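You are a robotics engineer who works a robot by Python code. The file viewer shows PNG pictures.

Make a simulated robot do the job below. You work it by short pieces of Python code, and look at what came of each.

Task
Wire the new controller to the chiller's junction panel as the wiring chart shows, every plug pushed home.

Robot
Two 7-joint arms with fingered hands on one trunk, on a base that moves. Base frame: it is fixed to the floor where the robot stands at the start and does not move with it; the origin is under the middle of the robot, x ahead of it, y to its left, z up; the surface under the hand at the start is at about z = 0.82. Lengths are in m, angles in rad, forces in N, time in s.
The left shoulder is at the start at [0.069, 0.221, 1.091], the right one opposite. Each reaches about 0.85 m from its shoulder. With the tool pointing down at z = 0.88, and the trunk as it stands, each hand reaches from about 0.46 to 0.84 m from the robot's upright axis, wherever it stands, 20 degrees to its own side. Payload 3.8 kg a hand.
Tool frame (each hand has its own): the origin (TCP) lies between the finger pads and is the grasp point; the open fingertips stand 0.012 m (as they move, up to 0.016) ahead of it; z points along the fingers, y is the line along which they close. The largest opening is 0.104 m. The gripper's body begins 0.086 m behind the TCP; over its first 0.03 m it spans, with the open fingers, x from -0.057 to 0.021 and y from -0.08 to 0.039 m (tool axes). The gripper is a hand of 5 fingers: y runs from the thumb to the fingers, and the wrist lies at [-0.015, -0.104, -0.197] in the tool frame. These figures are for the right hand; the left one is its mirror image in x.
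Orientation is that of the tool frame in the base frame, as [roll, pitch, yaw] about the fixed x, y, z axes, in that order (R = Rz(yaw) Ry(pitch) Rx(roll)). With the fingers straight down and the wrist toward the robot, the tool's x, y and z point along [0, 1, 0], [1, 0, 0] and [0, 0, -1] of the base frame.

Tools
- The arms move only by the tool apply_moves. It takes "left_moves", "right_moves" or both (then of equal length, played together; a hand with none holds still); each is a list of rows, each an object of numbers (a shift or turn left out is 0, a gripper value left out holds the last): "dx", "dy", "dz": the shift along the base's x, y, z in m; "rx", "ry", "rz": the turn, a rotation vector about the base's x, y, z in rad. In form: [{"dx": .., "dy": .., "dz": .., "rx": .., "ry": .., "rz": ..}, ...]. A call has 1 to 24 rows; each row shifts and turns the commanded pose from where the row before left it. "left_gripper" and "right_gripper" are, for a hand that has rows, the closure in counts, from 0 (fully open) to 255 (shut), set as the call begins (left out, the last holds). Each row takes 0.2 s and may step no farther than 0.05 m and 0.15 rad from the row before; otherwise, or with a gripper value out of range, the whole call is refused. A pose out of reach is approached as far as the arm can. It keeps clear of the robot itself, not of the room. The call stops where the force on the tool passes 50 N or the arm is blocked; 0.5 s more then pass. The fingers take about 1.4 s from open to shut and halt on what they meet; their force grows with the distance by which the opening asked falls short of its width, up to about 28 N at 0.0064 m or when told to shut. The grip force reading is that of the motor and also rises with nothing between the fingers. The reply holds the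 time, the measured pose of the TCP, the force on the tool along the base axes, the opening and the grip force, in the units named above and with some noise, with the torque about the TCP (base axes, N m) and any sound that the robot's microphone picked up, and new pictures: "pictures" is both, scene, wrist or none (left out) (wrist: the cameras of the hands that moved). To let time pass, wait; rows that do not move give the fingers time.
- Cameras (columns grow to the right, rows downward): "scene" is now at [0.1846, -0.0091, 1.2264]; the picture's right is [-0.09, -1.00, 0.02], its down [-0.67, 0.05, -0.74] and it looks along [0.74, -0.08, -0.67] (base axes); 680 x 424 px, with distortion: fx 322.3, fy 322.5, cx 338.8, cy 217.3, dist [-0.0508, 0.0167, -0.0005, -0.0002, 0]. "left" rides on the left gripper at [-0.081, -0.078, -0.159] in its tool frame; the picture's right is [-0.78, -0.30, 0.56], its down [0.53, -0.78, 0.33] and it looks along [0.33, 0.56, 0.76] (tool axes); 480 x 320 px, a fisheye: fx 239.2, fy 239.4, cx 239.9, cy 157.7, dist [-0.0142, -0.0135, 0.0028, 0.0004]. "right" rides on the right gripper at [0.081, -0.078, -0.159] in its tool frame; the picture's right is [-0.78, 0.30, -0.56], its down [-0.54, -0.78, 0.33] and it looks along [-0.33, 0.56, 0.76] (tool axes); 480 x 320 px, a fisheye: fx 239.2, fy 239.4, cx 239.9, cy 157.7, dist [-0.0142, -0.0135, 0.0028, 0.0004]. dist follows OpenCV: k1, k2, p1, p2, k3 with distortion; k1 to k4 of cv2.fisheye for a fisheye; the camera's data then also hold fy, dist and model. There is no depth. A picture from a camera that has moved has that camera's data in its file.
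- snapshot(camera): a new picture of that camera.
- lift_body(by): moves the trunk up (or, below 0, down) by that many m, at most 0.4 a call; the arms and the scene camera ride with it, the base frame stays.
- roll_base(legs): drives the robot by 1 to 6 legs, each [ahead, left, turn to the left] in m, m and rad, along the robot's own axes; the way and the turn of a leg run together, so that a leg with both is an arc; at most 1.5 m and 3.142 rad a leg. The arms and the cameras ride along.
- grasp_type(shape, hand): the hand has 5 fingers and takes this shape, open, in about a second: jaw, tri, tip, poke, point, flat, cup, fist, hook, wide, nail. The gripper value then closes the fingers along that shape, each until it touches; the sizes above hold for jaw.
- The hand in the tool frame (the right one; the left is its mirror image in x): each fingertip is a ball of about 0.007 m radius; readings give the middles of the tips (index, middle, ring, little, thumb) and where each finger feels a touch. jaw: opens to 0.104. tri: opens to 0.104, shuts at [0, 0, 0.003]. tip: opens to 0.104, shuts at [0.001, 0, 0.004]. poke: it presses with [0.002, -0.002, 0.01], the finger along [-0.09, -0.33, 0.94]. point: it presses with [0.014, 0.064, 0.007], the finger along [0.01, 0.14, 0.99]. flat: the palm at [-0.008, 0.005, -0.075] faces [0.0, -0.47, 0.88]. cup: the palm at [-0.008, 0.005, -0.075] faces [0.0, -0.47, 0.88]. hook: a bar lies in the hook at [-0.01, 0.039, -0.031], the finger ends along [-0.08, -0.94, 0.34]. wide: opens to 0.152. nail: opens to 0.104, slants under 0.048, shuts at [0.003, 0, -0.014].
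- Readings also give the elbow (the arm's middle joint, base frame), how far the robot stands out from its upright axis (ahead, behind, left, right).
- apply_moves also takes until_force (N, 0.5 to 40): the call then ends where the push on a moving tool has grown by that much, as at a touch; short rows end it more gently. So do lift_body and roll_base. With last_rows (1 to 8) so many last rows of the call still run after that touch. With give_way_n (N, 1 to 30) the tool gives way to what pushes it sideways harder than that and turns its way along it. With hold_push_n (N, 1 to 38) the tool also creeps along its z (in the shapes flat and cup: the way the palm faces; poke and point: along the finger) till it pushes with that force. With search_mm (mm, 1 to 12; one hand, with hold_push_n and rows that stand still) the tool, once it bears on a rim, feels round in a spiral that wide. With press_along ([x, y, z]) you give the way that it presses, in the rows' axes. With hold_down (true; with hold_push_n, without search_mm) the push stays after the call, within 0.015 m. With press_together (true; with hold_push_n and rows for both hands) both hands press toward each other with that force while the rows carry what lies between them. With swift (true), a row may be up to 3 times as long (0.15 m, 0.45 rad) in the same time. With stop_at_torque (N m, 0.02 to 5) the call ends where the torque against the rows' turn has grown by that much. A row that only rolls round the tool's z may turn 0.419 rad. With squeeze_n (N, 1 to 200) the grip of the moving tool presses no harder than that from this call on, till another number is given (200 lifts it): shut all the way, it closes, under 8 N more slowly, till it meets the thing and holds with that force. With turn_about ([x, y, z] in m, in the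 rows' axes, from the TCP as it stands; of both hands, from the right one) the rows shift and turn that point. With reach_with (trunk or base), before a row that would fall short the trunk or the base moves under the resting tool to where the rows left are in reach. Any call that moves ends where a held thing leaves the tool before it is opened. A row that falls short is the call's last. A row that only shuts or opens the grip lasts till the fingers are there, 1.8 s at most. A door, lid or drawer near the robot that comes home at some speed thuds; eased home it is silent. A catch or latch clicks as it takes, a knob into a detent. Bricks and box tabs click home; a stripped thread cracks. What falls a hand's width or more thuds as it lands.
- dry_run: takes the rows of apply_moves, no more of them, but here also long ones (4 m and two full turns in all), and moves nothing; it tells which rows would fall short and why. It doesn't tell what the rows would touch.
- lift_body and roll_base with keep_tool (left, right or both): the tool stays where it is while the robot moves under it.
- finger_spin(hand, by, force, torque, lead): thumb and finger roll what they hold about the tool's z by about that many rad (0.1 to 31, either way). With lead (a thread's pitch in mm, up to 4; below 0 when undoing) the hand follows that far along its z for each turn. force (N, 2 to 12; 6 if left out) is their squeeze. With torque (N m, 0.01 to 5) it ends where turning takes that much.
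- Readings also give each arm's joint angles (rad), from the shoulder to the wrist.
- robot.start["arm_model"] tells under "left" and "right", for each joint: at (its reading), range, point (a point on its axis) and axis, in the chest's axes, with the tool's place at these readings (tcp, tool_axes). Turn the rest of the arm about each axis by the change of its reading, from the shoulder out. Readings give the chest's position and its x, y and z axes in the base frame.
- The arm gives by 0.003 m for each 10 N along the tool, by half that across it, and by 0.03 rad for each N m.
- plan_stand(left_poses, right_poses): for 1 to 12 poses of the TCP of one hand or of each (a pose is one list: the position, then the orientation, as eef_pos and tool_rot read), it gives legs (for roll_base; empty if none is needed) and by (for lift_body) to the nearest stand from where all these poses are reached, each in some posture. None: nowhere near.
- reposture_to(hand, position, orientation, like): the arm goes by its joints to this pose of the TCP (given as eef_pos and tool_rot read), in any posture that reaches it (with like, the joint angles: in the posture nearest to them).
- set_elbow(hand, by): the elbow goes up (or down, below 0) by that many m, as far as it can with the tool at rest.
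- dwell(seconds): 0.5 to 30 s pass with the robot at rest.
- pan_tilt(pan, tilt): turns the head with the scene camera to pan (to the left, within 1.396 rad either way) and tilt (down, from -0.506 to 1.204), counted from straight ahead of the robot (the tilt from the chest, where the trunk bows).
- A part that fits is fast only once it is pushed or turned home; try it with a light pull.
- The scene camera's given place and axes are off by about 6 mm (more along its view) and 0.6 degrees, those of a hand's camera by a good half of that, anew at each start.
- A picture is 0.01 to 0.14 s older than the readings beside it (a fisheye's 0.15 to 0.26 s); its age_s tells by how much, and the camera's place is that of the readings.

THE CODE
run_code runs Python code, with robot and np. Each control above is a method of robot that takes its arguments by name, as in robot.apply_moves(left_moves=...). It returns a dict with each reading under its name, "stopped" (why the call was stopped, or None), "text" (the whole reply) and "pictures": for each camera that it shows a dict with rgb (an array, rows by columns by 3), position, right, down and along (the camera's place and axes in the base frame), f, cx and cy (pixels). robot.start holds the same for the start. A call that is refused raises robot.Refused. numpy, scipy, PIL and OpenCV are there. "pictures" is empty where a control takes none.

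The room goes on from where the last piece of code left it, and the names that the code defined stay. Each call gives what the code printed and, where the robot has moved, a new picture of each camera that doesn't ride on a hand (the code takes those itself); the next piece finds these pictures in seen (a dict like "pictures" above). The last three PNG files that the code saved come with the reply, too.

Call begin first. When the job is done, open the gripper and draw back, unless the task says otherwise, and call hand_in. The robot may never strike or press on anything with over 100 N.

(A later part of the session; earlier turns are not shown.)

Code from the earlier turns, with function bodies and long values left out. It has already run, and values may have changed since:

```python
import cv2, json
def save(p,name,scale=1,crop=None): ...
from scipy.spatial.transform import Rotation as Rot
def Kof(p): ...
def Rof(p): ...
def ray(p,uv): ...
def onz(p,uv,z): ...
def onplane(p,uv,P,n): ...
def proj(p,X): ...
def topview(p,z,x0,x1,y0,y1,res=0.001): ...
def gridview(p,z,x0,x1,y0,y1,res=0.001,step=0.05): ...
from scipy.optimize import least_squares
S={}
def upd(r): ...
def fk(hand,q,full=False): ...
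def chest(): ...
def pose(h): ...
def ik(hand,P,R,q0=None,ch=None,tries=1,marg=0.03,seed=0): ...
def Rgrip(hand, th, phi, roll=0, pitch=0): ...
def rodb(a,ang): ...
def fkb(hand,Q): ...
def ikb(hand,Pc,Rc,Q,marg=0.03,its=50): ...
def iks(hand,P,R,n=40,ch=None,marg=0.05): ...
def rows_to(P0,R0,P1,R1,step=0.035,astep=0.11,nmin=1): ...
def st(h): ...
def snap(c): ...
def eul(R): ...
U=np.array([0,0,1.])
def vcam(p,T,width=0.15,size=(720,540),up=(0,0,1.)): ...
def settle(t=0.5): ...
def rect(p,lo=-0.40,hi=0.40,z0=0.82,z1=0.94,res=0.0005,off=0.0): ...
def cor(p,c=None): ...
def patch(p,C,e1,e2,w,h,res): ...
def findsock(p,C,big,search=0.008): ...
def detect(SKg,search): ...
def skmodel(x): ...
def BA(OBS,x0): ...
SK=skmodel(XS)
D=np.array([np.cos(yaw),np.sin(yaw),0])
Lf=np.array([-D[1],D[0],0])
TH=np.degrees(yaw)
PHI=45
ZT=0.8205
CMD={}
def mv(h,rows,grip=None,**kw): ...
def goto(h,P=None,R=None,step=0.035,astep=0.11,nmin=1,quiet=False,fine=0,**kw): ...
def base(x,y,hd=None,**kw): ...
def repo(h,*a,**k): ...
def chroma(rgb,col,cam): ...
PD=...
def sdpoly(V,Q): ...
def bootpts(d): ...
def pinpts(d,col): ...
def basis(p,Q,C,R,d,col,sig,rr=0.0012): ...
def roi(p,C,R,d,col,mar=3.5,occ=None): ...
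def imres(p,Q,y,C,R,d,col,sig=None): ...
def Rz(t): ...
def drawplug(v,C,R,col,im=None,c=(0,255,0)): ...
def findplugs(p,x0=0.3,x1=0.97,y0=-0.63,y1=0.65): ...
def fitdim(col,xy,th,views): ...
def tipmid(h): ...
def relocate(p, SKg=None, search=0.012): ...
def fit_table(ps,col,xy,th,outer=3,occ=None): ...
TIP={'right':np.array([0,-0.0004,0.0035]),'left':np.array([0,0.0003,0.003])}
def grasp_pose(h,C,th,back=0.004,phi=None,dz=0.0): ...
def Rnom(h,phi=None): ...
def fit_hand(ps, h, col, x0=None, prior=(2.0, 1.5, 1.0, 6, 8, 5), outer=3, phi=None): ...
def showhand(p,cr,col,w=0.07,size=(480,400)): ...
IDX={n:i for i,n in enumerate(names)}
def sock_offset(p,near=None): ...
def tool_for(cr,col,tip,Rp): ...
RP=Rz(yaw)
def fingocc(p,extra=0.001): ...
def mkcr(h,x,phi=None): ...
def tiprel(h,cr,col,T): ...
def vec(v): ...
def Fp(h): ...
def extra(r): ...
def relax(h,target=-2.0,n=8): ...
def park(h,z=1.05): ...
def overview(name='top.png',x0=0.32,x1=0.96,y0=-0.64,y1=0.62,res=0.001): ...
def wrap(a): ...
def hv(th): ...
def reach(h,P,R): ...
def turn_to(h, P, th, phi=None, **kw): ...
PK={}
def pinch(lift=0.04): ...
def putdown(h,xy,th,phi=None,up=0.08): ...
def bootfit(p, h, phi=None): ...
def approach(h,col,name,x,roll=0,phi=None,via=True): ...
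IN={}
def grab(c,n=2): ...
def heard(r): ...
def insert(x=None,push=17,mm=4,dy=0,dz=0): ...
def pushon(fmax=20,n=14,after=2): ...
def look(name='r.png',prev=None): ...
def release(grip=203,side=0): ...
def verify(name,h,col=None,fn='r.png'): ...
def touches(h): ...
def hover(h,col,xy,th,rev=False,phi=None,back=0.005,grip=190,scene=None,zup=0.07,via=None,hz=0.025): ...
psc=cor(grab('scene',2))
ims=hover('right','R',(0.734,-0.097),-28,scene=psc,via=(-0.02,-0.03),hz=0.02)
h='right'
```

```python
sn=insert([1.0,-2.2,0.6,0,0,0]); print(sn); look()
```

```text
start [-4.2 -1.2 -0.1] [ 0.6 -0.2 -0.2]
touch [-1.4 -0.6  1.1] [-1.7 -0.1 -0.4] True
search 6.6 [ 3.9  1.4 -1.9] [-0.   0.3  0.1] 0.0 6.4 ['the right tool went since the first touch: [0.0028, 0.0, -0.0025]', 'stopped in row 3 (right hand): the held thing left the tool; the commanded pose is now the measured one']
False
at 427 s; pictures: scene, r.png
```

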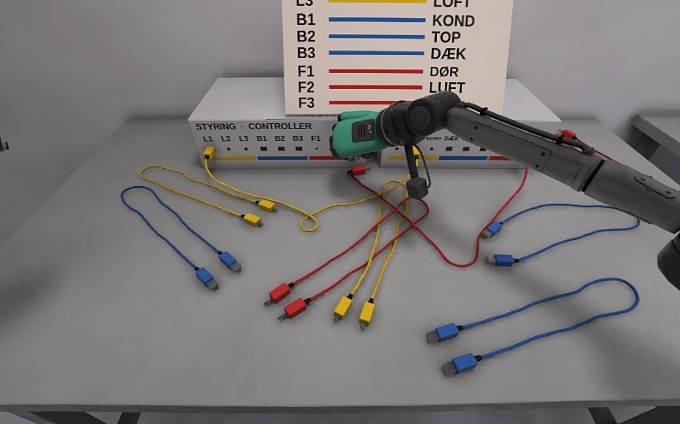

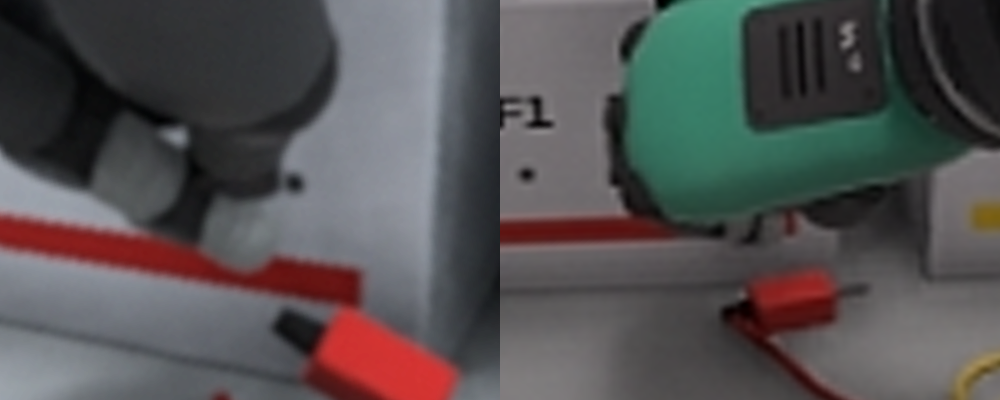

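```python
h='right'; goto(h,pose(h)[0]+[-0.03,0,0.03],grip=190); settle(); pa=cor(grab(h,3)); park(h); psc=cor(grab('scene',3))
print([(o[0],np.round(o[1:],3)) for o in findplugs(psc,x0=0.7,x1=0.8,y0=-0.1,y1=0.15)])
C,th,e=fit_table([psc],'R',(0.782,0.04),-75); print(C,th,e,'to face',(SK[8]-C)@D)
v=vcam(psc,C,0.2,(600,450)); v2=vcam(pa,C,0.12,(600,450))
save(np.hstack([drawplug(v,C,Rz(np.radians(th)),'R'),drawplug(v2,C,Rz(np.radians(th)),'R')]),'r.png')
```

```text
[('R', array([  0.785,   0.039, 782.   ]))]
[0.7875 0.0381 0.8265] -76.9083695648102 0.17555052790441775 to face 0.016513922997929923
at 432 s; pictures: scene, r.png
```

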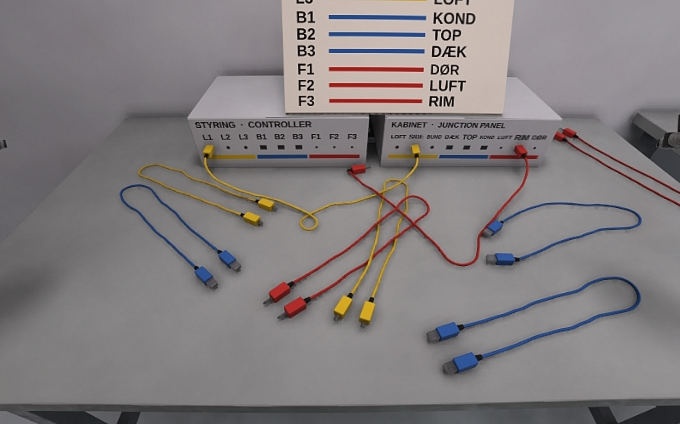

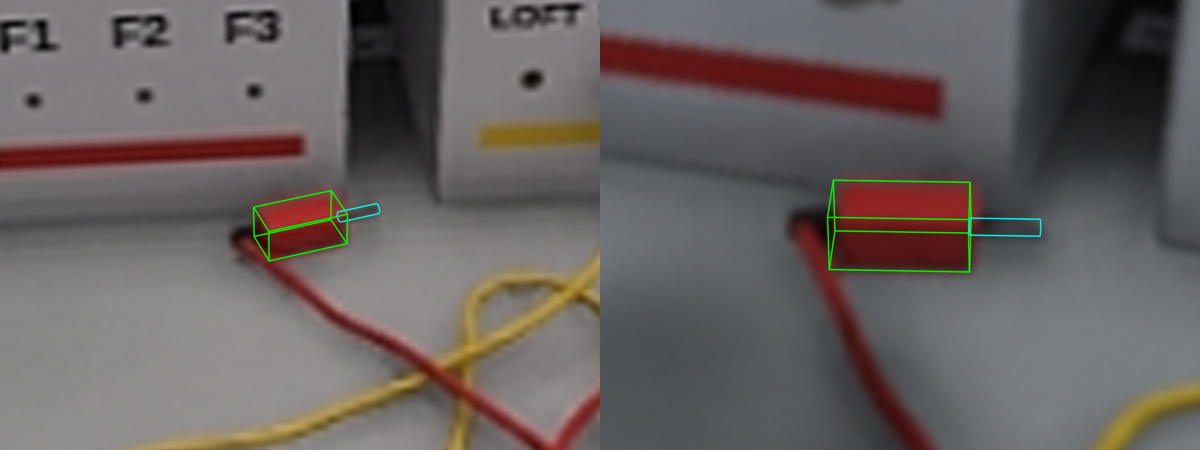

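```python
h='right'; Cc=C+np.array([0,-0.001,0]); R=Rgrip(h,8,48)
P=np.array([Cc[0],Cc[1],ZT+0.012+0.0075])-D*0.002-R@TIP[h]
turn_to(h,P-D*0.05+U*0.05,8,48,grip=245); goto(h,P+U*0.008,R,step=0.01,until_force=4); goto(h,P+U*0.008,R,fine=2); settle(); st(h)
pa=cor(grab(h,2))
r=mv(h,[dict(dz=-0.001)]*14,until_force=2.5); print(bool(r['stopped']),pose(h)[0]-P,Fp(h))
r=mv(h,[vec(-D*0.003+Lf*0.0015)]*8,hold_push_n=3,press_along=[0,0,-1]); print(extra(r),pose(h)[0]-P,Fp(h))
pb=cor(grab(h,2))
save(np.hstack([np.clip(vcam(p,p['tool'][0],0.12,(500,400))['rgb']*1.4,0,255).astype(np.uint8) for p in(pa,pb)]),'r.png')
```

```text
right [0.7812 0.0379 0.8503] q [ 1.43  0.48 -1.26  1.13  1.79 -0.67 -1.74] F [0.4, 0.4, -0.4] gap 0.0033 gf 0.0 elbow [0.3636, -0.2302, 1.0042]
True [-0.0019  0.0004  0.0024] [-0.5 -0.5  1.5]
[] [-0.0233  0.0128 -0.0022] [ 0.1 -0.5  0.5]
at 447 s; pictures: scene, r.png
```

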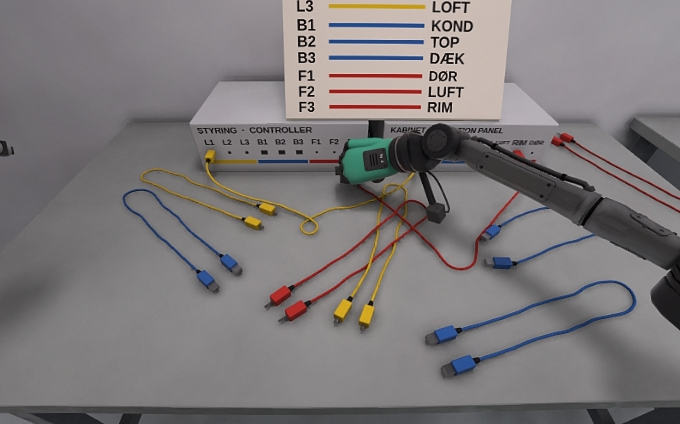

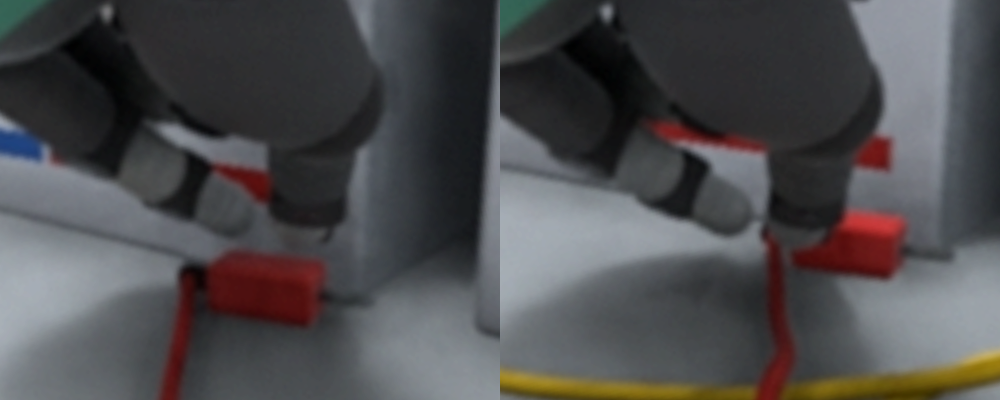

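```python
goto(h,pose(h)[0]+[-0.01,0,0.04],grip=215); settle(); pa=cor(grab(h,3))
save(gridview(pa,ZT+0.003,0.66,0.82,-0.08,0.14,0.0003,0.02),'r.png')
```

```text
at 448 s; pictures: scene, r.png
```

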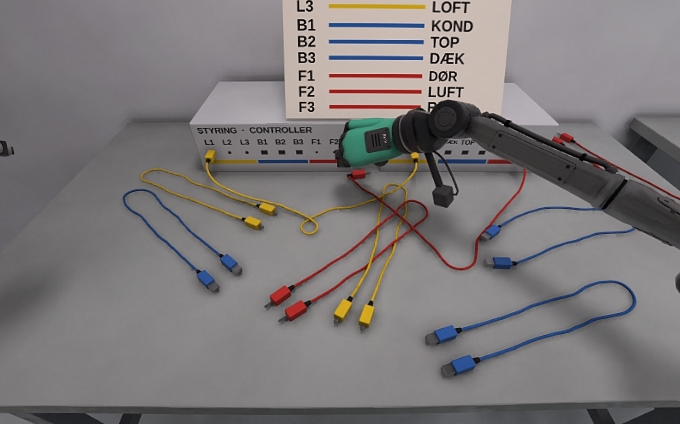

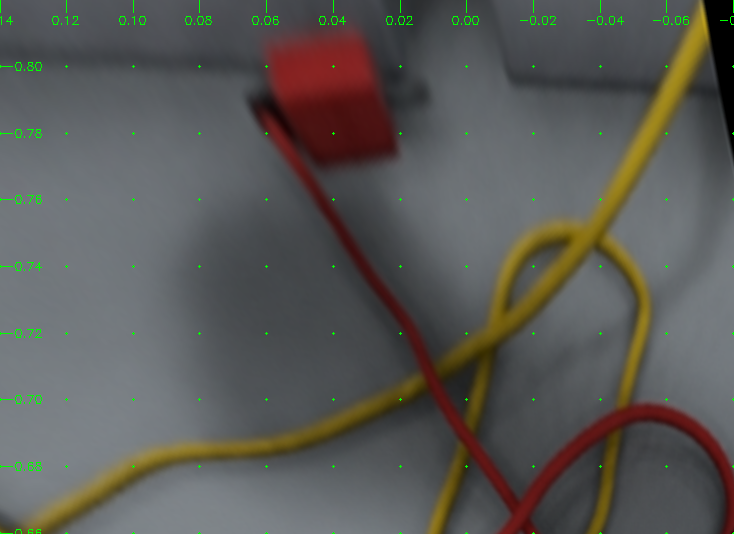

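```python
P,R=grasp_pose(h,[0.746,0.035,0],25,0.0)
goto(h,P+U*0.02,R,grip=205); goto(h,P+U*0.005,R,step=0.005,until_force=4)
r=mv(h,[dict(dz=-0.001)]*9,until_force=2); print(pose(h)[0]-P,Fp(h)); pa=cor(grab(h,2))
mv(h,[{}],grip=255,squeeze_n=10); settle(); st(h); print(touches(h)); pb=cor(grab(h,2))
r=mv(h,[vec([-0.004,0.002,0.0012])]*8,until_force=8); print(extra(r)); st(h); pc=cor(grab(h,2))
save(np.hstack([np.clip(vcam(p,p['tool'][0],0.14,(500,400))['rgb']*1.4,0,255).astype(np.uint8) for p in(pa,pb,pc)]),'r.png')
```

```text
[-0.0004 -0.0008  0.0005] [-0.1 -0.3  0.2]
right [0.7435 0.035  0.832 ] q [ 1.37  0.47 -1.17  1.04  1.98 -0.96 -2.13] F [0.1, 0.8, 2.2] gap 0.0001 gf 0.2 elbow [0.3637, -0.2285, 0.9938]
[]
[]
right [0.7099 0.0512 0.841 ] q [ 1.35  0.56 -1.19  1.28  1.92 -0.89 -1.97] F [-0.3, 0.0, -0.6] gap 0.0001 gf 9.9 elbow [0.3498, -0.2546, 0.9941]
at 459 s; pictures: scene, r.png
```

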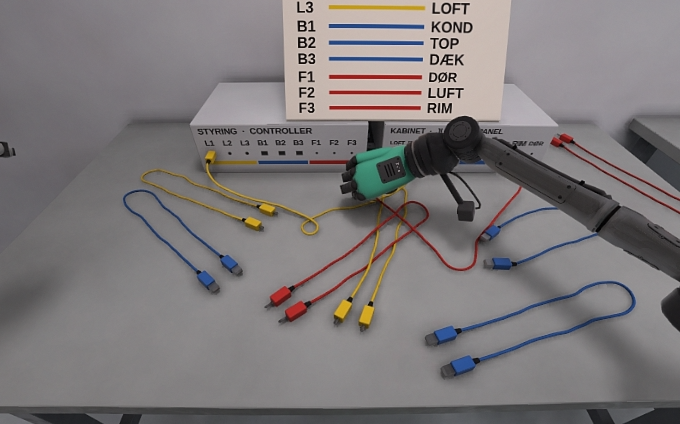

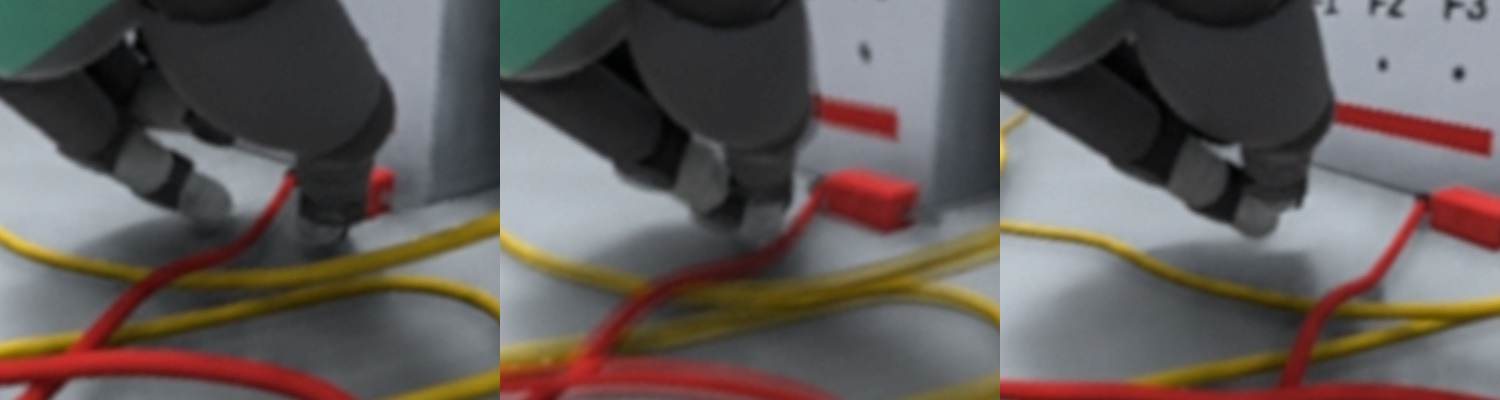

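```python
mv(h,[{},{}],grip=238,squeeze_n=200); Cc=np.array([0.7865,0.039,0]); R=Rgrip(h,8,48)
P=np.array([Cc[0],Cc[1],ZT+0.014+0.0075])-R@TIP[h]
goto(h,P-D*0.03+U*0.02,R); goto(h,P+U*0.006,R,step=0.01,until_force=4); goto(h,P+U*0.006,R,fine=2); settle(); st(h)
r=mv(h,[dict(dz=-0.001)]*12,until_force=2.5); print(bool(r['stopped']),pose(h)[0]-P,Fp(h))
r=mv(h,[{}]*6,hold_push_n=5,press_along=[0,0,-1],hold_down=True); print(extra(r),pose(h)[0]-P,Fp(h),touches(h))
pa=cor(grab(h,2))
r=mv(h,[vec(-D*0.002+Lf*0.001)]*8,hold_push_n=5,press_along=[0,0,-1],hold_down=True); print(extra(r),pose(h)[0]-P,Fp(h),touches(h))
pb=cor(grab(h,2))
save(np.hstack([np.clip(vcam(p,p['tool'][0],0.12,(500,400))['rgb']*1.4,0,255).astype(np.uint8) for p in(pa,pb)]),'r.png')
```

```text
right [0.785  0.0404 0.8507] q [ 1.42  0.46 -1.24  1.12  1.77 -0.67 -1.74] F [0.8, -0.5, 0.2] gap 0.0066 gf 0.1 elbow [0.3652, -0.2276, 1.0013]
True [-0.0008  0.0003 -0.0011] [ 0.1 -0.5  1.9]
[] [ 0.0006  0.0006 -0.0026] [ 0.9 -0.3  4.8] ['right_touch: [-, -, -, -, [0.0034, -0.0154, 0.0088]]']
[] [-0.0143  0.0092 -0.0027] [ 1.7 -0.3  5.6] ['right_touch: [-, -, -, -, [0.0036, -0.0123, 0.0066]]']
at 476 s; pictures: scene, r.png
```

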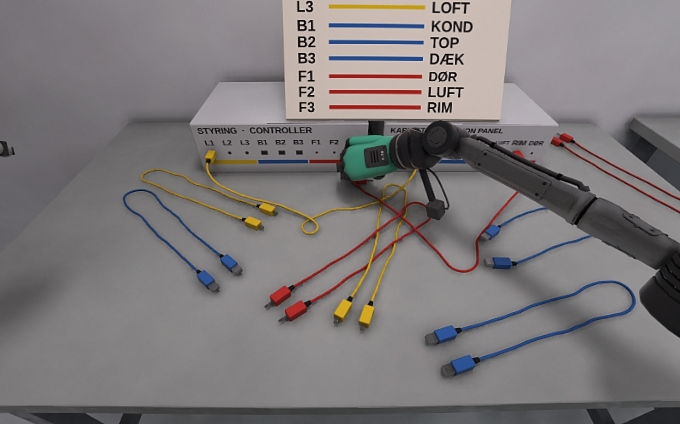

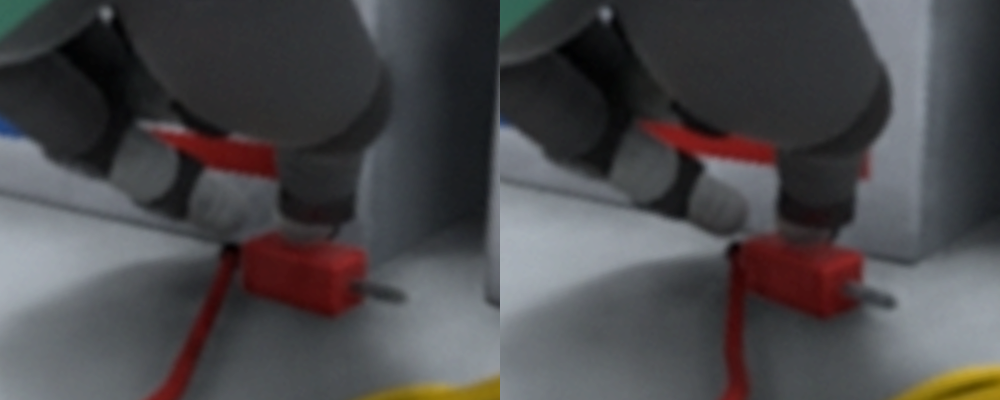

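```python
r=mv(h,[vec(-D*0.0005+Lf*0.003)]*16,hold_push_n=5,press_along=[0,0,-1],hold_down=True); print(extra(r),pose(h)[0],Fp(h),touches(h))
goto(h,pose(h)[0]+[0,0,0.03],step=0.01); goto(h,pose(h)[0]+[-0.01,0,0.01],grip=200); settle(); pa=cor(grab(h,3))
o=findplugs(pa,0.70,0.795,0.03,0.16); print(o)
save(gridview(pa,ZT+0.007,0.68,0.82,-0.0,0.18,0.0003,0.02),'r.png')
```

```text
[] [0.7621 0.0946 0.8411] [ 1.4 -2.1  3.2] ['right_touch: [-, -, -, -, [0.0033, -0.0115, 0.0077]]']
goto right stopped: None err [-0.002   0.0029 -0.0032] 0.006 F [-0.8, 0.5, 0.1]
goto right stopped: None err [-0.0023  0.0024 -0.0026] 0.007 F [0.4, -0.3, -0.4]
[('R', np.float64(0.7634444444444445), np.float64(0.08131205673758865), 423)]
at 482 s; pictures: scene, r.png
```

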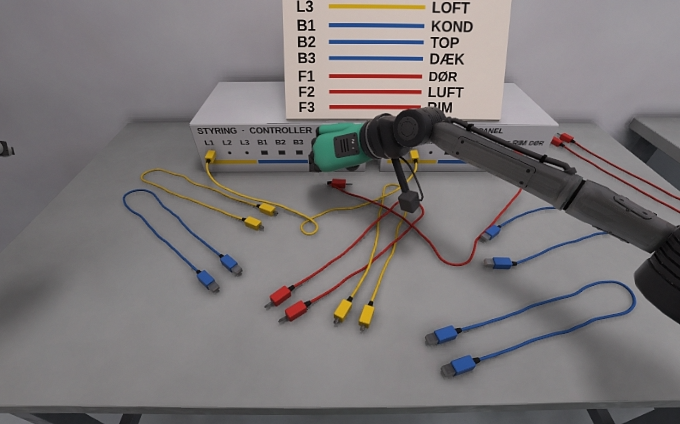

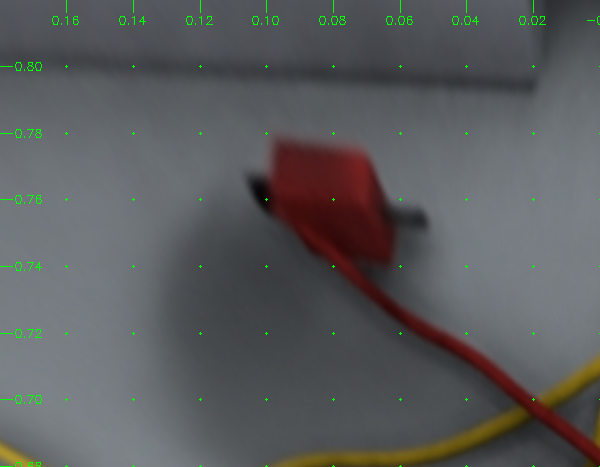

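```python
CMD.clear(); R=Rgrip(h,0,48)
P=np.array([0.782,0.101,ZT+0.0095])-R@TIP[h]
goto(h,P+U*0.03,R,grip=240); goto(h,P,R,step=0.005,until_force=3); st(h)
r=mv(h,[vec([-0.004,-0.0007,0])]*8,until_force=6); pa=cor(grab(h,1))
r=mv(h,[vec([-0.004,-0.0015,0])]*5,until_force=6); pb=cor(grab(h,1))
goto(h,pose(h)[0]+[0,0,0.04],step=0.01); settle(); pc=cor(grab(h,3))
save(np.hstack([np.clip(vcam(p,p['tool'][0],0.12,(500,400))['rgb']*1.4,0,255).astype(np.uint8) for p in(pa,pb)]+[gridview(pc,ZT+0.007,0.68,0.80,0.01,0.16,0.0003,0.02)[:400]]),'r.png')
```

```text
right [0.7806 0.1002 0.8322] q [ 1.45  0.36 -1.39  1.16  1.41 -0.51 -1.24] F [0.4, -0.1, 1.0] gap 0.0056 gf 0.1 elbow [0.3803, -0.1992, 1.005]
at 490 s; pictures: scene, r.png
```

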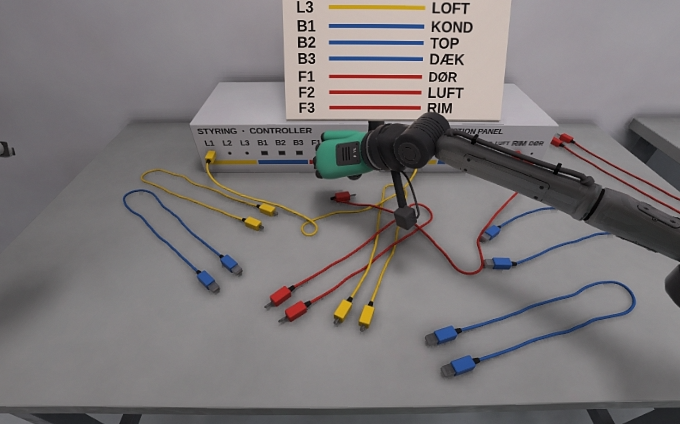

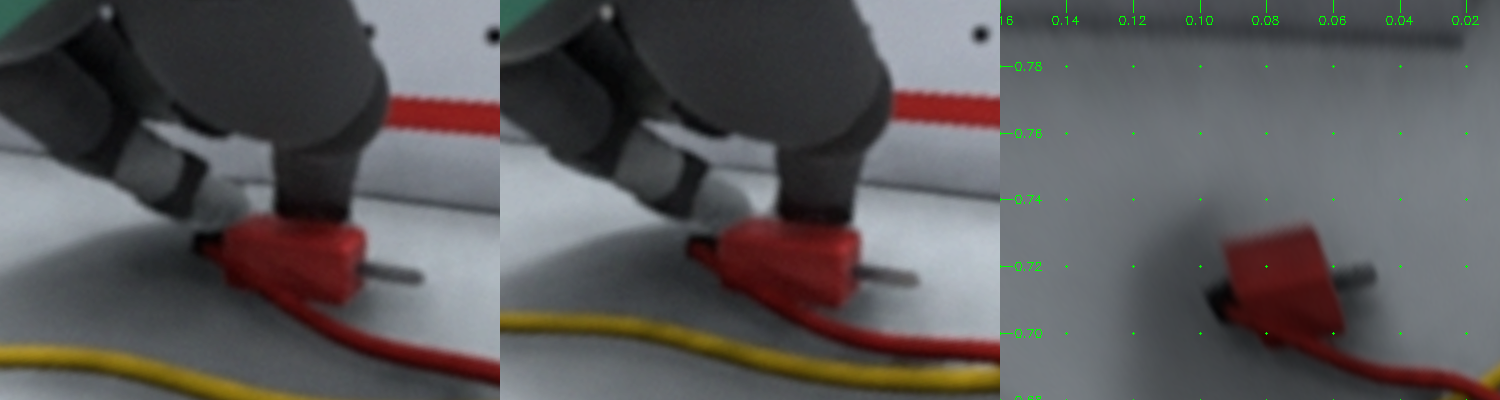

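```python
P=np.array([0.728,0.112,ZT+0.0092])-R@TIP[h]
goto(h,P+U*0.03,R); goto(h,P,R,step=0.005,until_force=3); goto(h,P,R,fine=2); st(h); pa=cor(grab(h,1))
r=mv(h,[vec([-0.004,-0.0003,0])]*5+[vec([-0.0035,-0.002,0])]*3+[vec([-0.0025,-0.003,0])]*3,until_force=6); pb=cor(grab(h,1))
goto(h,pose(h)[0]+[0,0,0.04],step=0.01); goto(h,pose(h)[0]+[0.03,0,0.0]); settle(); pc=cor(grab(h,3))
save(np.hstack([np.clip(vcam(p,p['tool'][0],0.12,(500,400))['rgb']*1.4,0,255).astype(np.uint8) for p in(pa,pb)]+[gridview(pc,ZT+0.007,0.64,0.76,0.0,0.15,0.0003,0.02)[:400]]),'r.png')
```

```text
right [0.7268 0.1123 0.8313] q [ 1.43  0.48 -1.42  1.46  1.06 -0.52 -0.84] F [-0.1, -0.3, 1.1] gap 0.0065 gf 0.1 elbow [0.3625, -0.232, 1.0013]
at 501 s; pictures: scene, r.png
```

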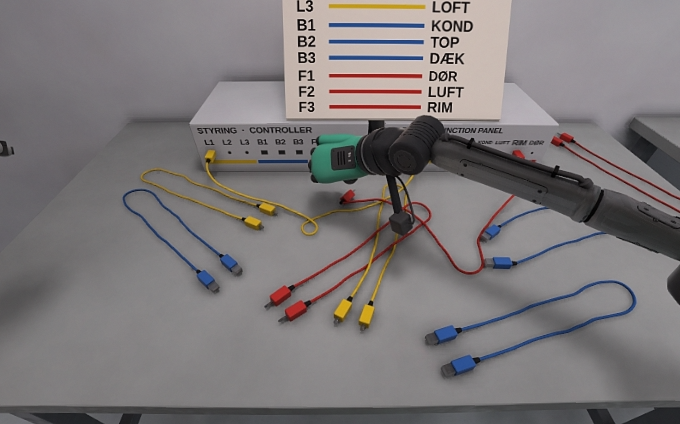

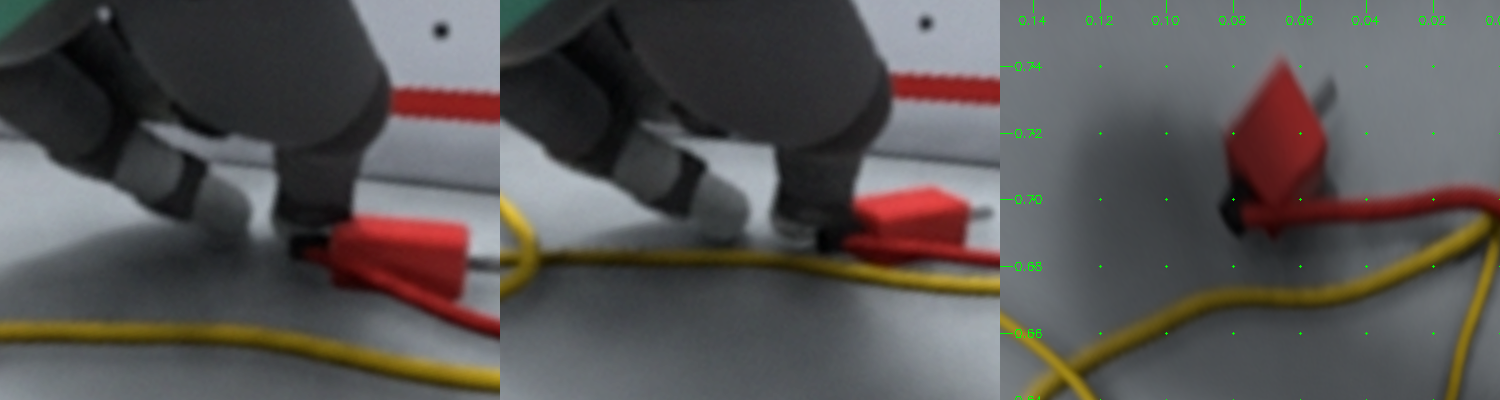

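```python
P=np.array([0.727,0.027,ZT+0.0092])-R@TIP[h]
goto(h,P+U*0.03,R); goto(h,P,R,step=0.005,until_force=3); goto(h,P,R,fine=2); st(h); pa=cor(grab(h,1))
r=mv(h,[vec([0.001,0.004,0])]*9,until_force=6); pb=cor(grab(h,1))
goto(h,pose(h)[0]+[0,-0.003,0.04],step=0.01); goto(h,pose(h)[0]+[0.0,0.02,0.0]); settle(); pc=cor(grab(h,3))
save(np.hstack([np.clip(vcam(p,p['tool'][0],0.12,(500,400))['rgb']*1.4,0,255).astype(np.uint8) for p in(pa,pb)]+[gridview(pc,ZT+0.007,0.64,0.76,0.0,0.15,0.0003,0.02)[:400]]),'r.png')
```

```text
right [0.7246 0.026  0.8308] q [ 1.4   0.69 -1.38  1.54  1.32 -0.51 -1.12] F [0.3, -0.2, 0.0] gap 0.0074 gf 0.0 elbow [0.3323, -0.2832, 1.0063]
at 511 s; pictures: scene, r.png
```

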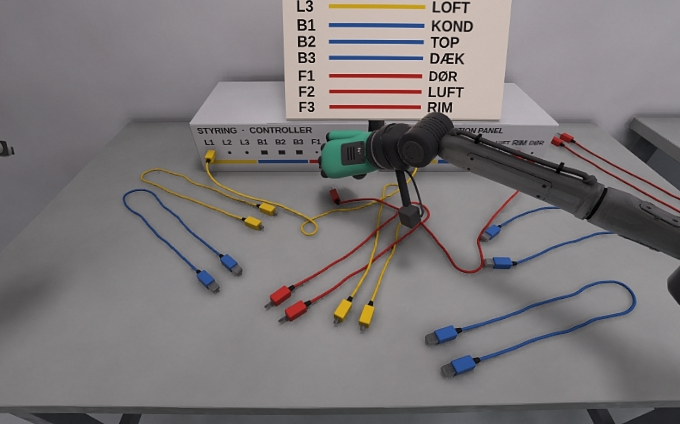

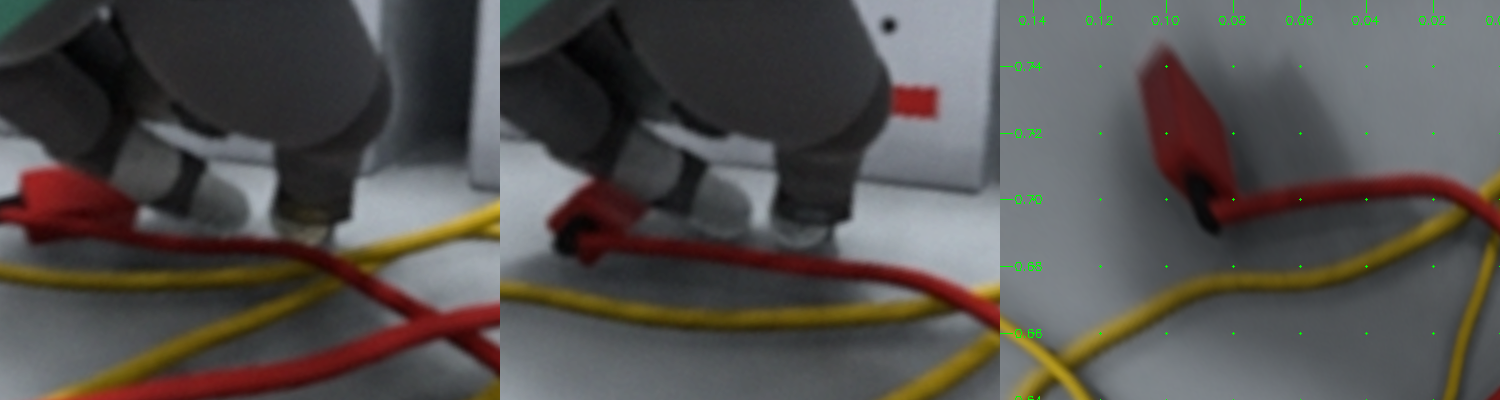

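```python
psc=cor(grab('scene',3))
ims=hover('right','R',(0.714,0.092),20,scene=psc); save(np.hstack(ims),'r.png')
```

```text
scene [0.7166 0.0908] 15.3 0.17 wrist [0.716  0.0908] 13.8 0.187
right [0.7112 0.0881 0.8557] q [ 1.42  0.55 -1.3   1.41  1.7  -0.7  -1.58] F [0.1, 0.1, 0.9] gap 0.0281 gf 0.0 elbow [0.3578, -0.2498, 1.0061]
at 516 s; pictures: scene, r.png
```

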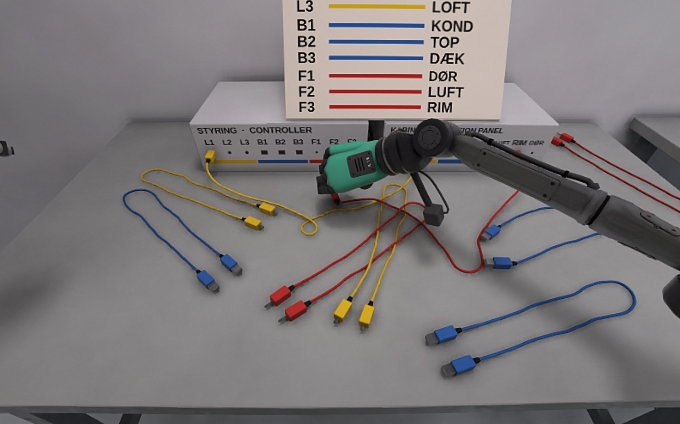

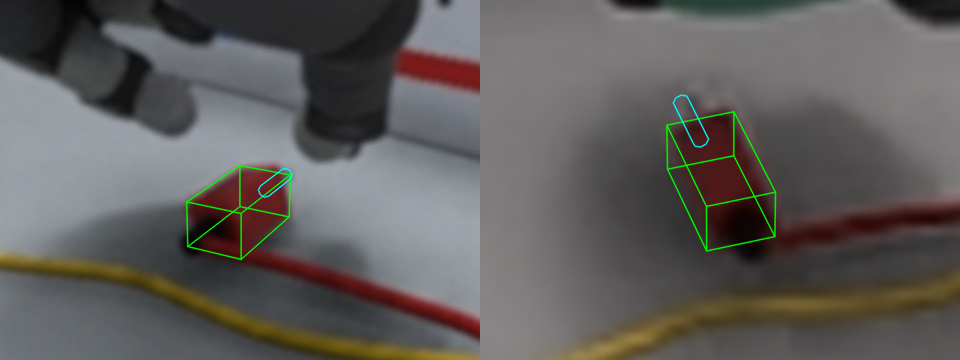

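```python
goto('left',[0.72,0.22,0.90],Rgrip('left',-10,40),grip=230); settle(); pl=cor(grab('left',4)); pa=cor(grab('right',4))
save(np.hstack([np.clip(vcam(p,PK['C'],0.06,(500,400))['rgb']*1.7,0,255).astype(np.uint8) for p in(pa,pl)]),'r.png')
```

```text
at 519 s; pictures: scene, r.png
```

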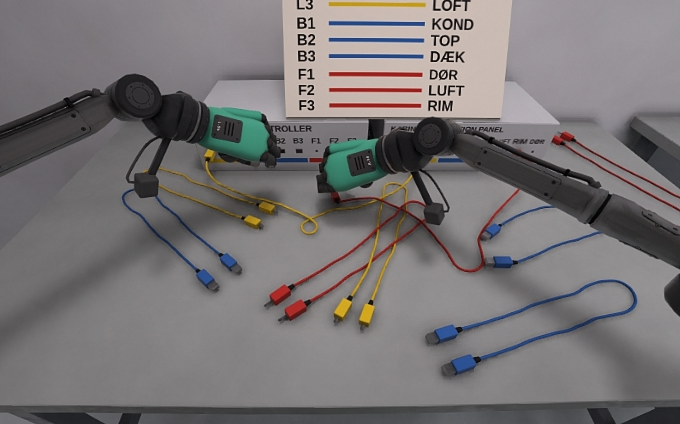

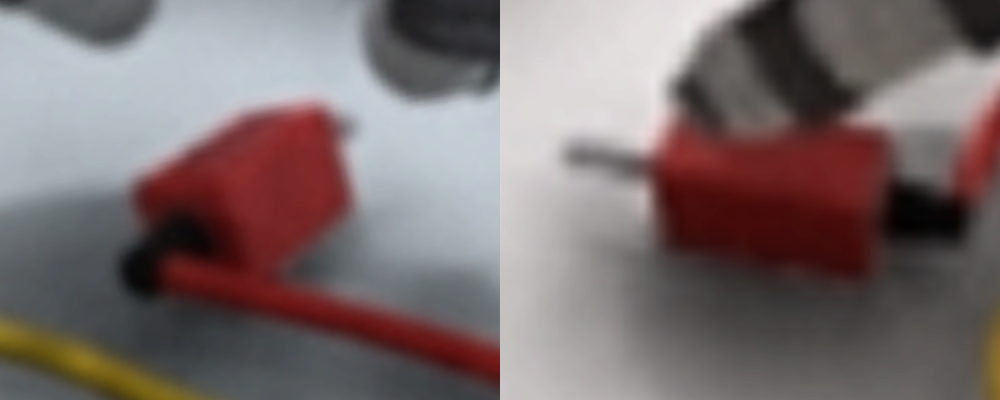

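```python
ROLL=5.0
def rsg(h): return 1 if h=='right' else -1
def pinch(lift=0.03,pre=4.0,sq=200,show=True):
    h,col=PK['h'],PK['col']; th=PK['th']+180*PK['rev']; P,R=grasp_pose(h,PK['C'],th,PK['back'],PK['phi'])
    R=Rgrip(h,th,PK['phi'],ROLL*rsg(h)); lf=np.cross(U,hv(th)); P=P+lf*0.001*rsg(h)
    r=goto(h,P+U*0.015,R,step=0.01,fine=1); r=goto(h,P+U*0.005,R,step=0.004,until_force=4)
    if r['stopped'] and pose(h)[0][2]>P[2]+0.006: print('met something'); st(h); return False
    r=mv(h,[dict(dz=-0.001)]*9,until_force=2); zt=pose(h)[0][2]-P[2]; pa=cor(grab(h,2))
    r=mv(h,[{}]*5,hold_push_n=pre,press_along=[0,0,-1],hold_down=True); z1=pose(h)[0][2]-P[2]; F1=Fp(h)[2]
    r=mv(h,[{}]*7,grip=255,hold_push_n=pre,press_along=[0,0,-1],squeeze_n=sq); z2=pose(h)[0][2]-P[2]; pb=cor(grab(h,2))
    P1,R1=pose(h); along=(PK['C']-P1-R1@TIP[h])@hv(th)*1000-4
    print('touch dz %.1f pressed %.1f (%.1f N) closed %.1f (%.1f N) along %.1f'%(zt*1e3,z1*1e3,F1,z2*1e3,Fp(h)[2],along),heard(r))
    r=goto(h,pose(h)[0]+U*lift,step=0.008); settle(); st(h); pc=cor(grab(h,3)); print(touches(h))
    PK.update(along=along,pa=pa,pb=pb,pc=pc)
    PK['ims2']=[np.clip(vcam(p,p['tool'][0],0.07,(360,320))['rgb']*1.5,0,255).astype(np.uint8) for p in(pa,pb,pc)]
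    return S[h+'_finger_force']>8 and S[h+'_finger_gap']>0.003
PK['C']=np.array([0.715,0.091,0.827]); PK['th']=13
print(pinch(0.02)); pl=cor(grab('left',4))
save(np.hstack(PK['ims2']+[np.clip(vcam(pl,pose('right')[0],0.07,(360,320))['rgb']*1.5,0,255).astype(np.uint8)]),'r.png')
```

```text
touch dz 1.6 pressed 1.7 (4.9 N) closed 0.0 (4.0 N) along -0.5 []
right [0.7099 0.0893 0.8478] q [ 1.36  0.57 -1.25  1.43  1.71 -0.65 -1.55] F [-0.1, -0.3, 0.8] gap 0.0077 gf 12.8 elbow [0.3461, -0.2537, 0.9879]
['right_touch: [[0.0009, 0.006, 0.0044], -, -, -, [-0.0001, -0.0075, 0.0032]]']
True
at 531 s; pictures: scene, r.png
```

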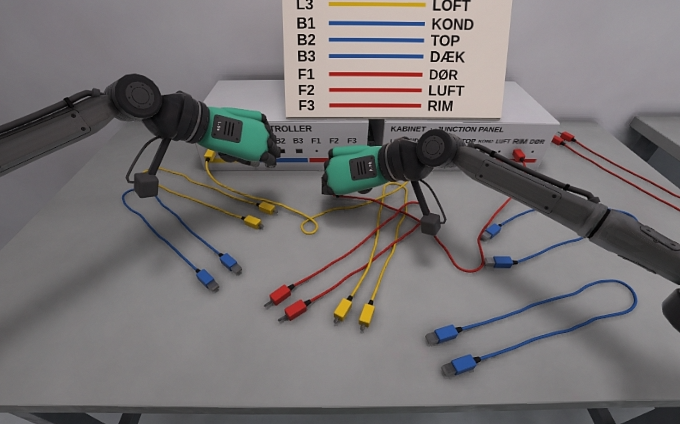

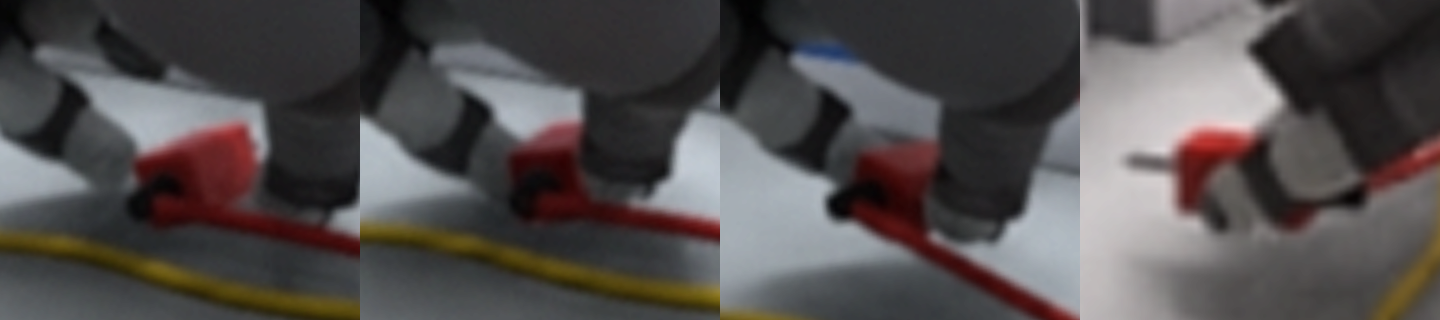

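```python
h='right'; settle(); pr=cor(grab('right',4)); pl=cor(grab('left',4)); pl2=dict(pl); pl2['tool']=pr['tool']
cr=mkcr(h,[-0.5,-1,0.5,-5,0,0])
def show2(p,cr,col,w=0.07,size=(480,400),gain=1.6):
    P,R=p['tool']; v=vcam(p,P+R@cr[0],w,size); im=np.clip(v['rgb']*gain,0,255).astype(np.uint8)
    return np.vstack([im,drawplug(v,P+R@cr[0],R@cr[1],col,im.copy())])
save(np.hstack([show2(pr,cr,'R',0.06,(480,320)),show2(pl2,cr,'R',0.07,(480,320))]),'r.png'); print(touches(h)); print(S['right_fingertips'])
```

```text
['right_touch: [[0.0011, 0.006, 0.0046], -, -, -, [-0.0001, -0.0081, 0.0034]]']
[[0.0008, 0.0101, 0.0032], [-0.0088, -0.0022, -0.0589], [-0.0254, -0.0044, -0.0652], [-0.0382, -0.0065, -0.0692], [0.0005, -0.0129, 0.0032]]
at 532 s; pictures: scene, r.png
```

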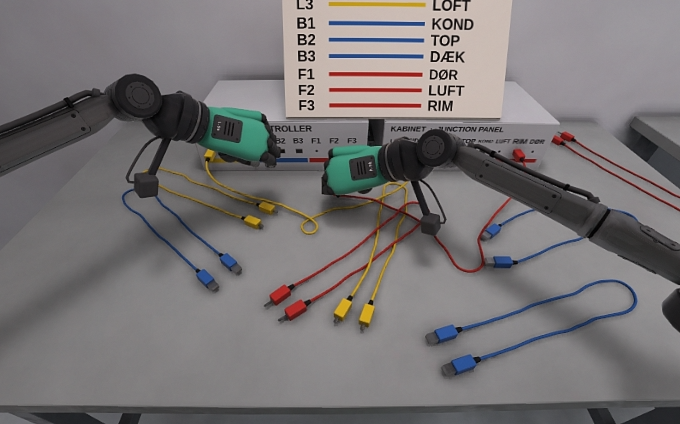

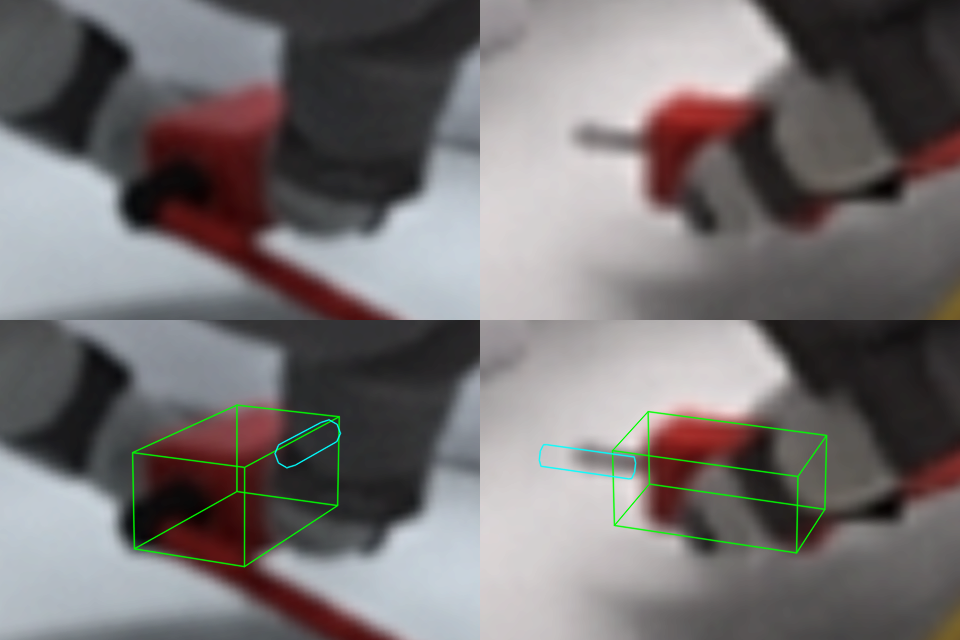

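```python
def other(h): return 'left' if h=='right' else 'right'
def observer(name,h,lat=0.14,up=0.095,back=0.05):
    o=other(h); sg=1 if o=='left' else -1; P=SK[IDX[name]]+Lf*sg*lat+U*up-D*back
    P0=pose(o)[0]
    if P0[2]<0.94: goto(o,[P0[0]-0.01,P0[1],0.96])
    turn_to(o,P,TH-sg*25,35,grip=235)
def reg(p):
    o=sock_offset(p); q=dict(p); q['position']=p['position']-o[0]; return q,o
def ticks(im,step=50):
    im=im.copy()
    for u in range(0,im.shape[1],step):
        for v in range(0,im.shape[0],step):
            cv2.circle(im,(u,v),1,(0,255,255) if (u%100==0 and v%100==0) else (255,255,255),-1)
    return im
def views(fn='r.png',draw=False):
    h,col,j=IN['h'],IN['col'],IDX[IN['name']]; settle()
    p=cor(grab(h,4)); q=cor(grab(other(h),4)); p2,o1=reg(p); q2,o2=reg(q)
    P,R=p['tool']; IN['toolw']=(P-o1[0],R); IN['T']=SK[j]+o1[0]; cr=IN['cr']; C=P-o1[0]+R@cr[0]
    print('own off',(o1[0]*1e3).round(1),len(o1[1]),round(o1[2],2),'obs off',(o2[0]*1e3).round(1),len(o2[1]),round(o2[2],2))
    IN['v']=[vcam(p2,C-D*0.005,0.05,(500,400)),vcam(q2,C+D*0.003,0.08,(700,400))]; IN['pq']=(p2,q2)
    ims=[]
    for v in IN['v']:
        im=np.clip(v['rgb']*(190/np.percentile(v['rgb'],97)),0,255).astype(np.uint8)
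        if draw: drawplug(v,C,R@cr[1],col,im)
        ims.append(ticks(im))
    save(np.hstack(ims),fn)
def approach(h,col,name,x,roll=0,phi=None,dist=0.014):
    j=IDX[name]; cr=mkcr(h,x,phi); Rp=RP@Rot.from_euler('x',roll,degrees=True).as_matrix()
    P,R=tool_for(cr,col,SK[j]-D*dist,Rp)
    r=turn_to(h,P-D*0.06+U*0.04,TH,phi,step=0.02)
    if r['stopped']: print(r['stopped']); return None
    goto(h,P-D*0.02+U*0.015,R,step=0.02,until_force=6); goto(h,P,R,step=0.01,until_force=6)
    IN.update(h=h,col=col,name=name,cr=cr,Rp=Rp,phi=phi,x=np.array(x,float))
    observer(name,h); st(h); views()
goto('left',[0.70,0.26,0.97]); goto(h,pose(h)[0]+U*0.03)
approach('right','R','F3',[-3,-1.5,1,-5,0,-10])
```

```text
right [0.7586 0.0558 0.8715] q [ 1.43  0.52 -1.24  1.26  1.76 -0.66 -1.59] F [0.4, 0.9, 0.5] gap 0.0078 gf 12.3 elbow [0.3589, -0.2435, 1.0046]
own off [-2.   0.9  0.3] 2 0.06 obs off [-1.9  1.5  1.5] 8 0.09
at 541 s; pictures: scene, r.png
```

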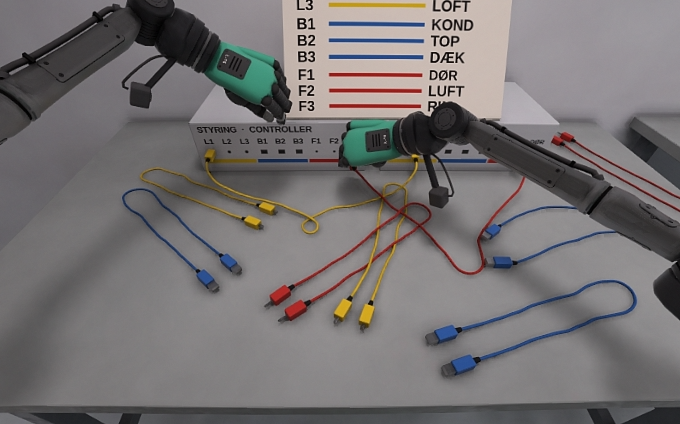

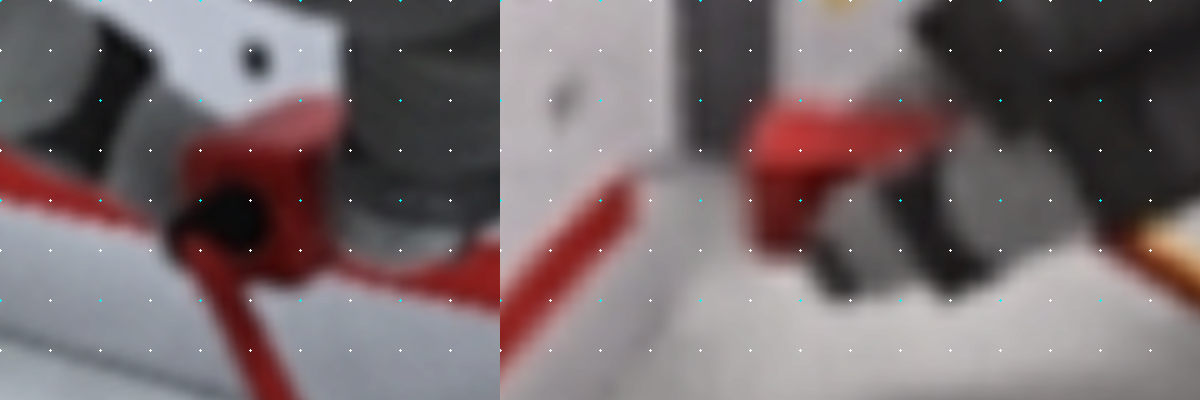

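```python
for c in 'YRB': PD[c].update(L=.0277,W=.0145,H=.0125)
def lmpt(n,col):
    d=PD[col]; L=d['L']/2
    if n=='tip': return np.array([L+d['pl'],0,0])
    if n=='pin': return np.array([L,0,0])
    if n=='boot': return np.array([-L-0.0082,0,0])
    if n=='base': return np.array([-L-0.0005,0,0])
    if n[0]=='h': return np.array([L+d['pl'],{'l':1,'r':-1,'m':0}[n[1]]*d['pw']/2,{'t':1,'d':-1,'m':0}[n[2]]*d['ph']/2])
    return np.array([{'f':1,'b':-1}[n[0]]*(L-.0003),{'l':1,'r':-1}[n[1]]*(d['W']/2-.0003),{'t':1,'d':-1}[n[2]]*(d['H']/2-.0003)])
def solve(own,obs,prior=(3,1.2,1.5,8,8,10),show=True):
    h,col=IN['h'],IN['col']; P,R=IN['toolw']; x0=IN['x'].copy(); xp=np.array([x0[0],-1.0*rsg(h),0.5,-ROLL*rsg(h),0,0])
    def f(z):
        c,r=mkcr(h,z[:6],IN['phi']); out=[]
        for k,(lms,du,sg) in enumerate(((own,0,5.),(obs,500,5.))):
            for n,uv in lms.items():
                X=P+R@(c+r@lmpt(n,col))+(z[6:9]*0.001 if k==1 else 0)
                out.append((proj(IN['v'][k],X)[0]-[uv[0]-du,uv[1]])/(uv[2] if len(uv)>2 else sg))
        e=z[:6]-xp; e[1]-=np.radians(z[5])*(z[0]+4); e[2]+=np.radians(z[4])*(z[0]+4)
        return np.r_[np.concatenate(out),e/np.array(prior),z[6:9]/0.6]
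    s=least_squares(f,np.r_[x0,0,0,0],loss='soft_l1'); IN['x']=s.x[:6]; IN['cr']=cr=mkcr(h,s.x[:6],IN['phi'])
    print('x',s.x.round(1),'sd',np.sqrt(np.diag(np.linalg.inv(s.jac.T@s.jac)))[:6].round(1),'res',np.round(s.fun[:-9],1))
    if show: save(np.hstack([drawplug(v,P+R@cr[0]+(s.x[6:9]*0.001 if k==1 else 0),R@cr[1],col,np.clip(v['rgb']*(190/np.percentile(v['rgb'],97)),0,255).astype(np.uint8)) for k,v in enumerate(IN['v'])]),'r.png')
solve(dict(boot=(190,240),base=(240,216),blt=(185,152),brt=(308,150,8),brd=(308,283,8),flt=(300,97,10)),dict(flt=(748,163),fld=(750,258),frt=(772,103,8),tip=(655,165,12)))
```

```text
x [-2.7 -3.9  1.8 -6.3  1.9  0.  -0.2 -0.  -0.1] sd [0.7 0.6 0.4 2.6 1.3 1.9] res [ 1.8 -0.5 -0.4  0.5 -1.6 -0.6 -0.1  1.6 -0.1  0.3 -0.1  0.3 -0.4  0.5  0.  -0.9  0.6  0.1 -0.8  0. ]
at 541 s; pictures: r.png
```

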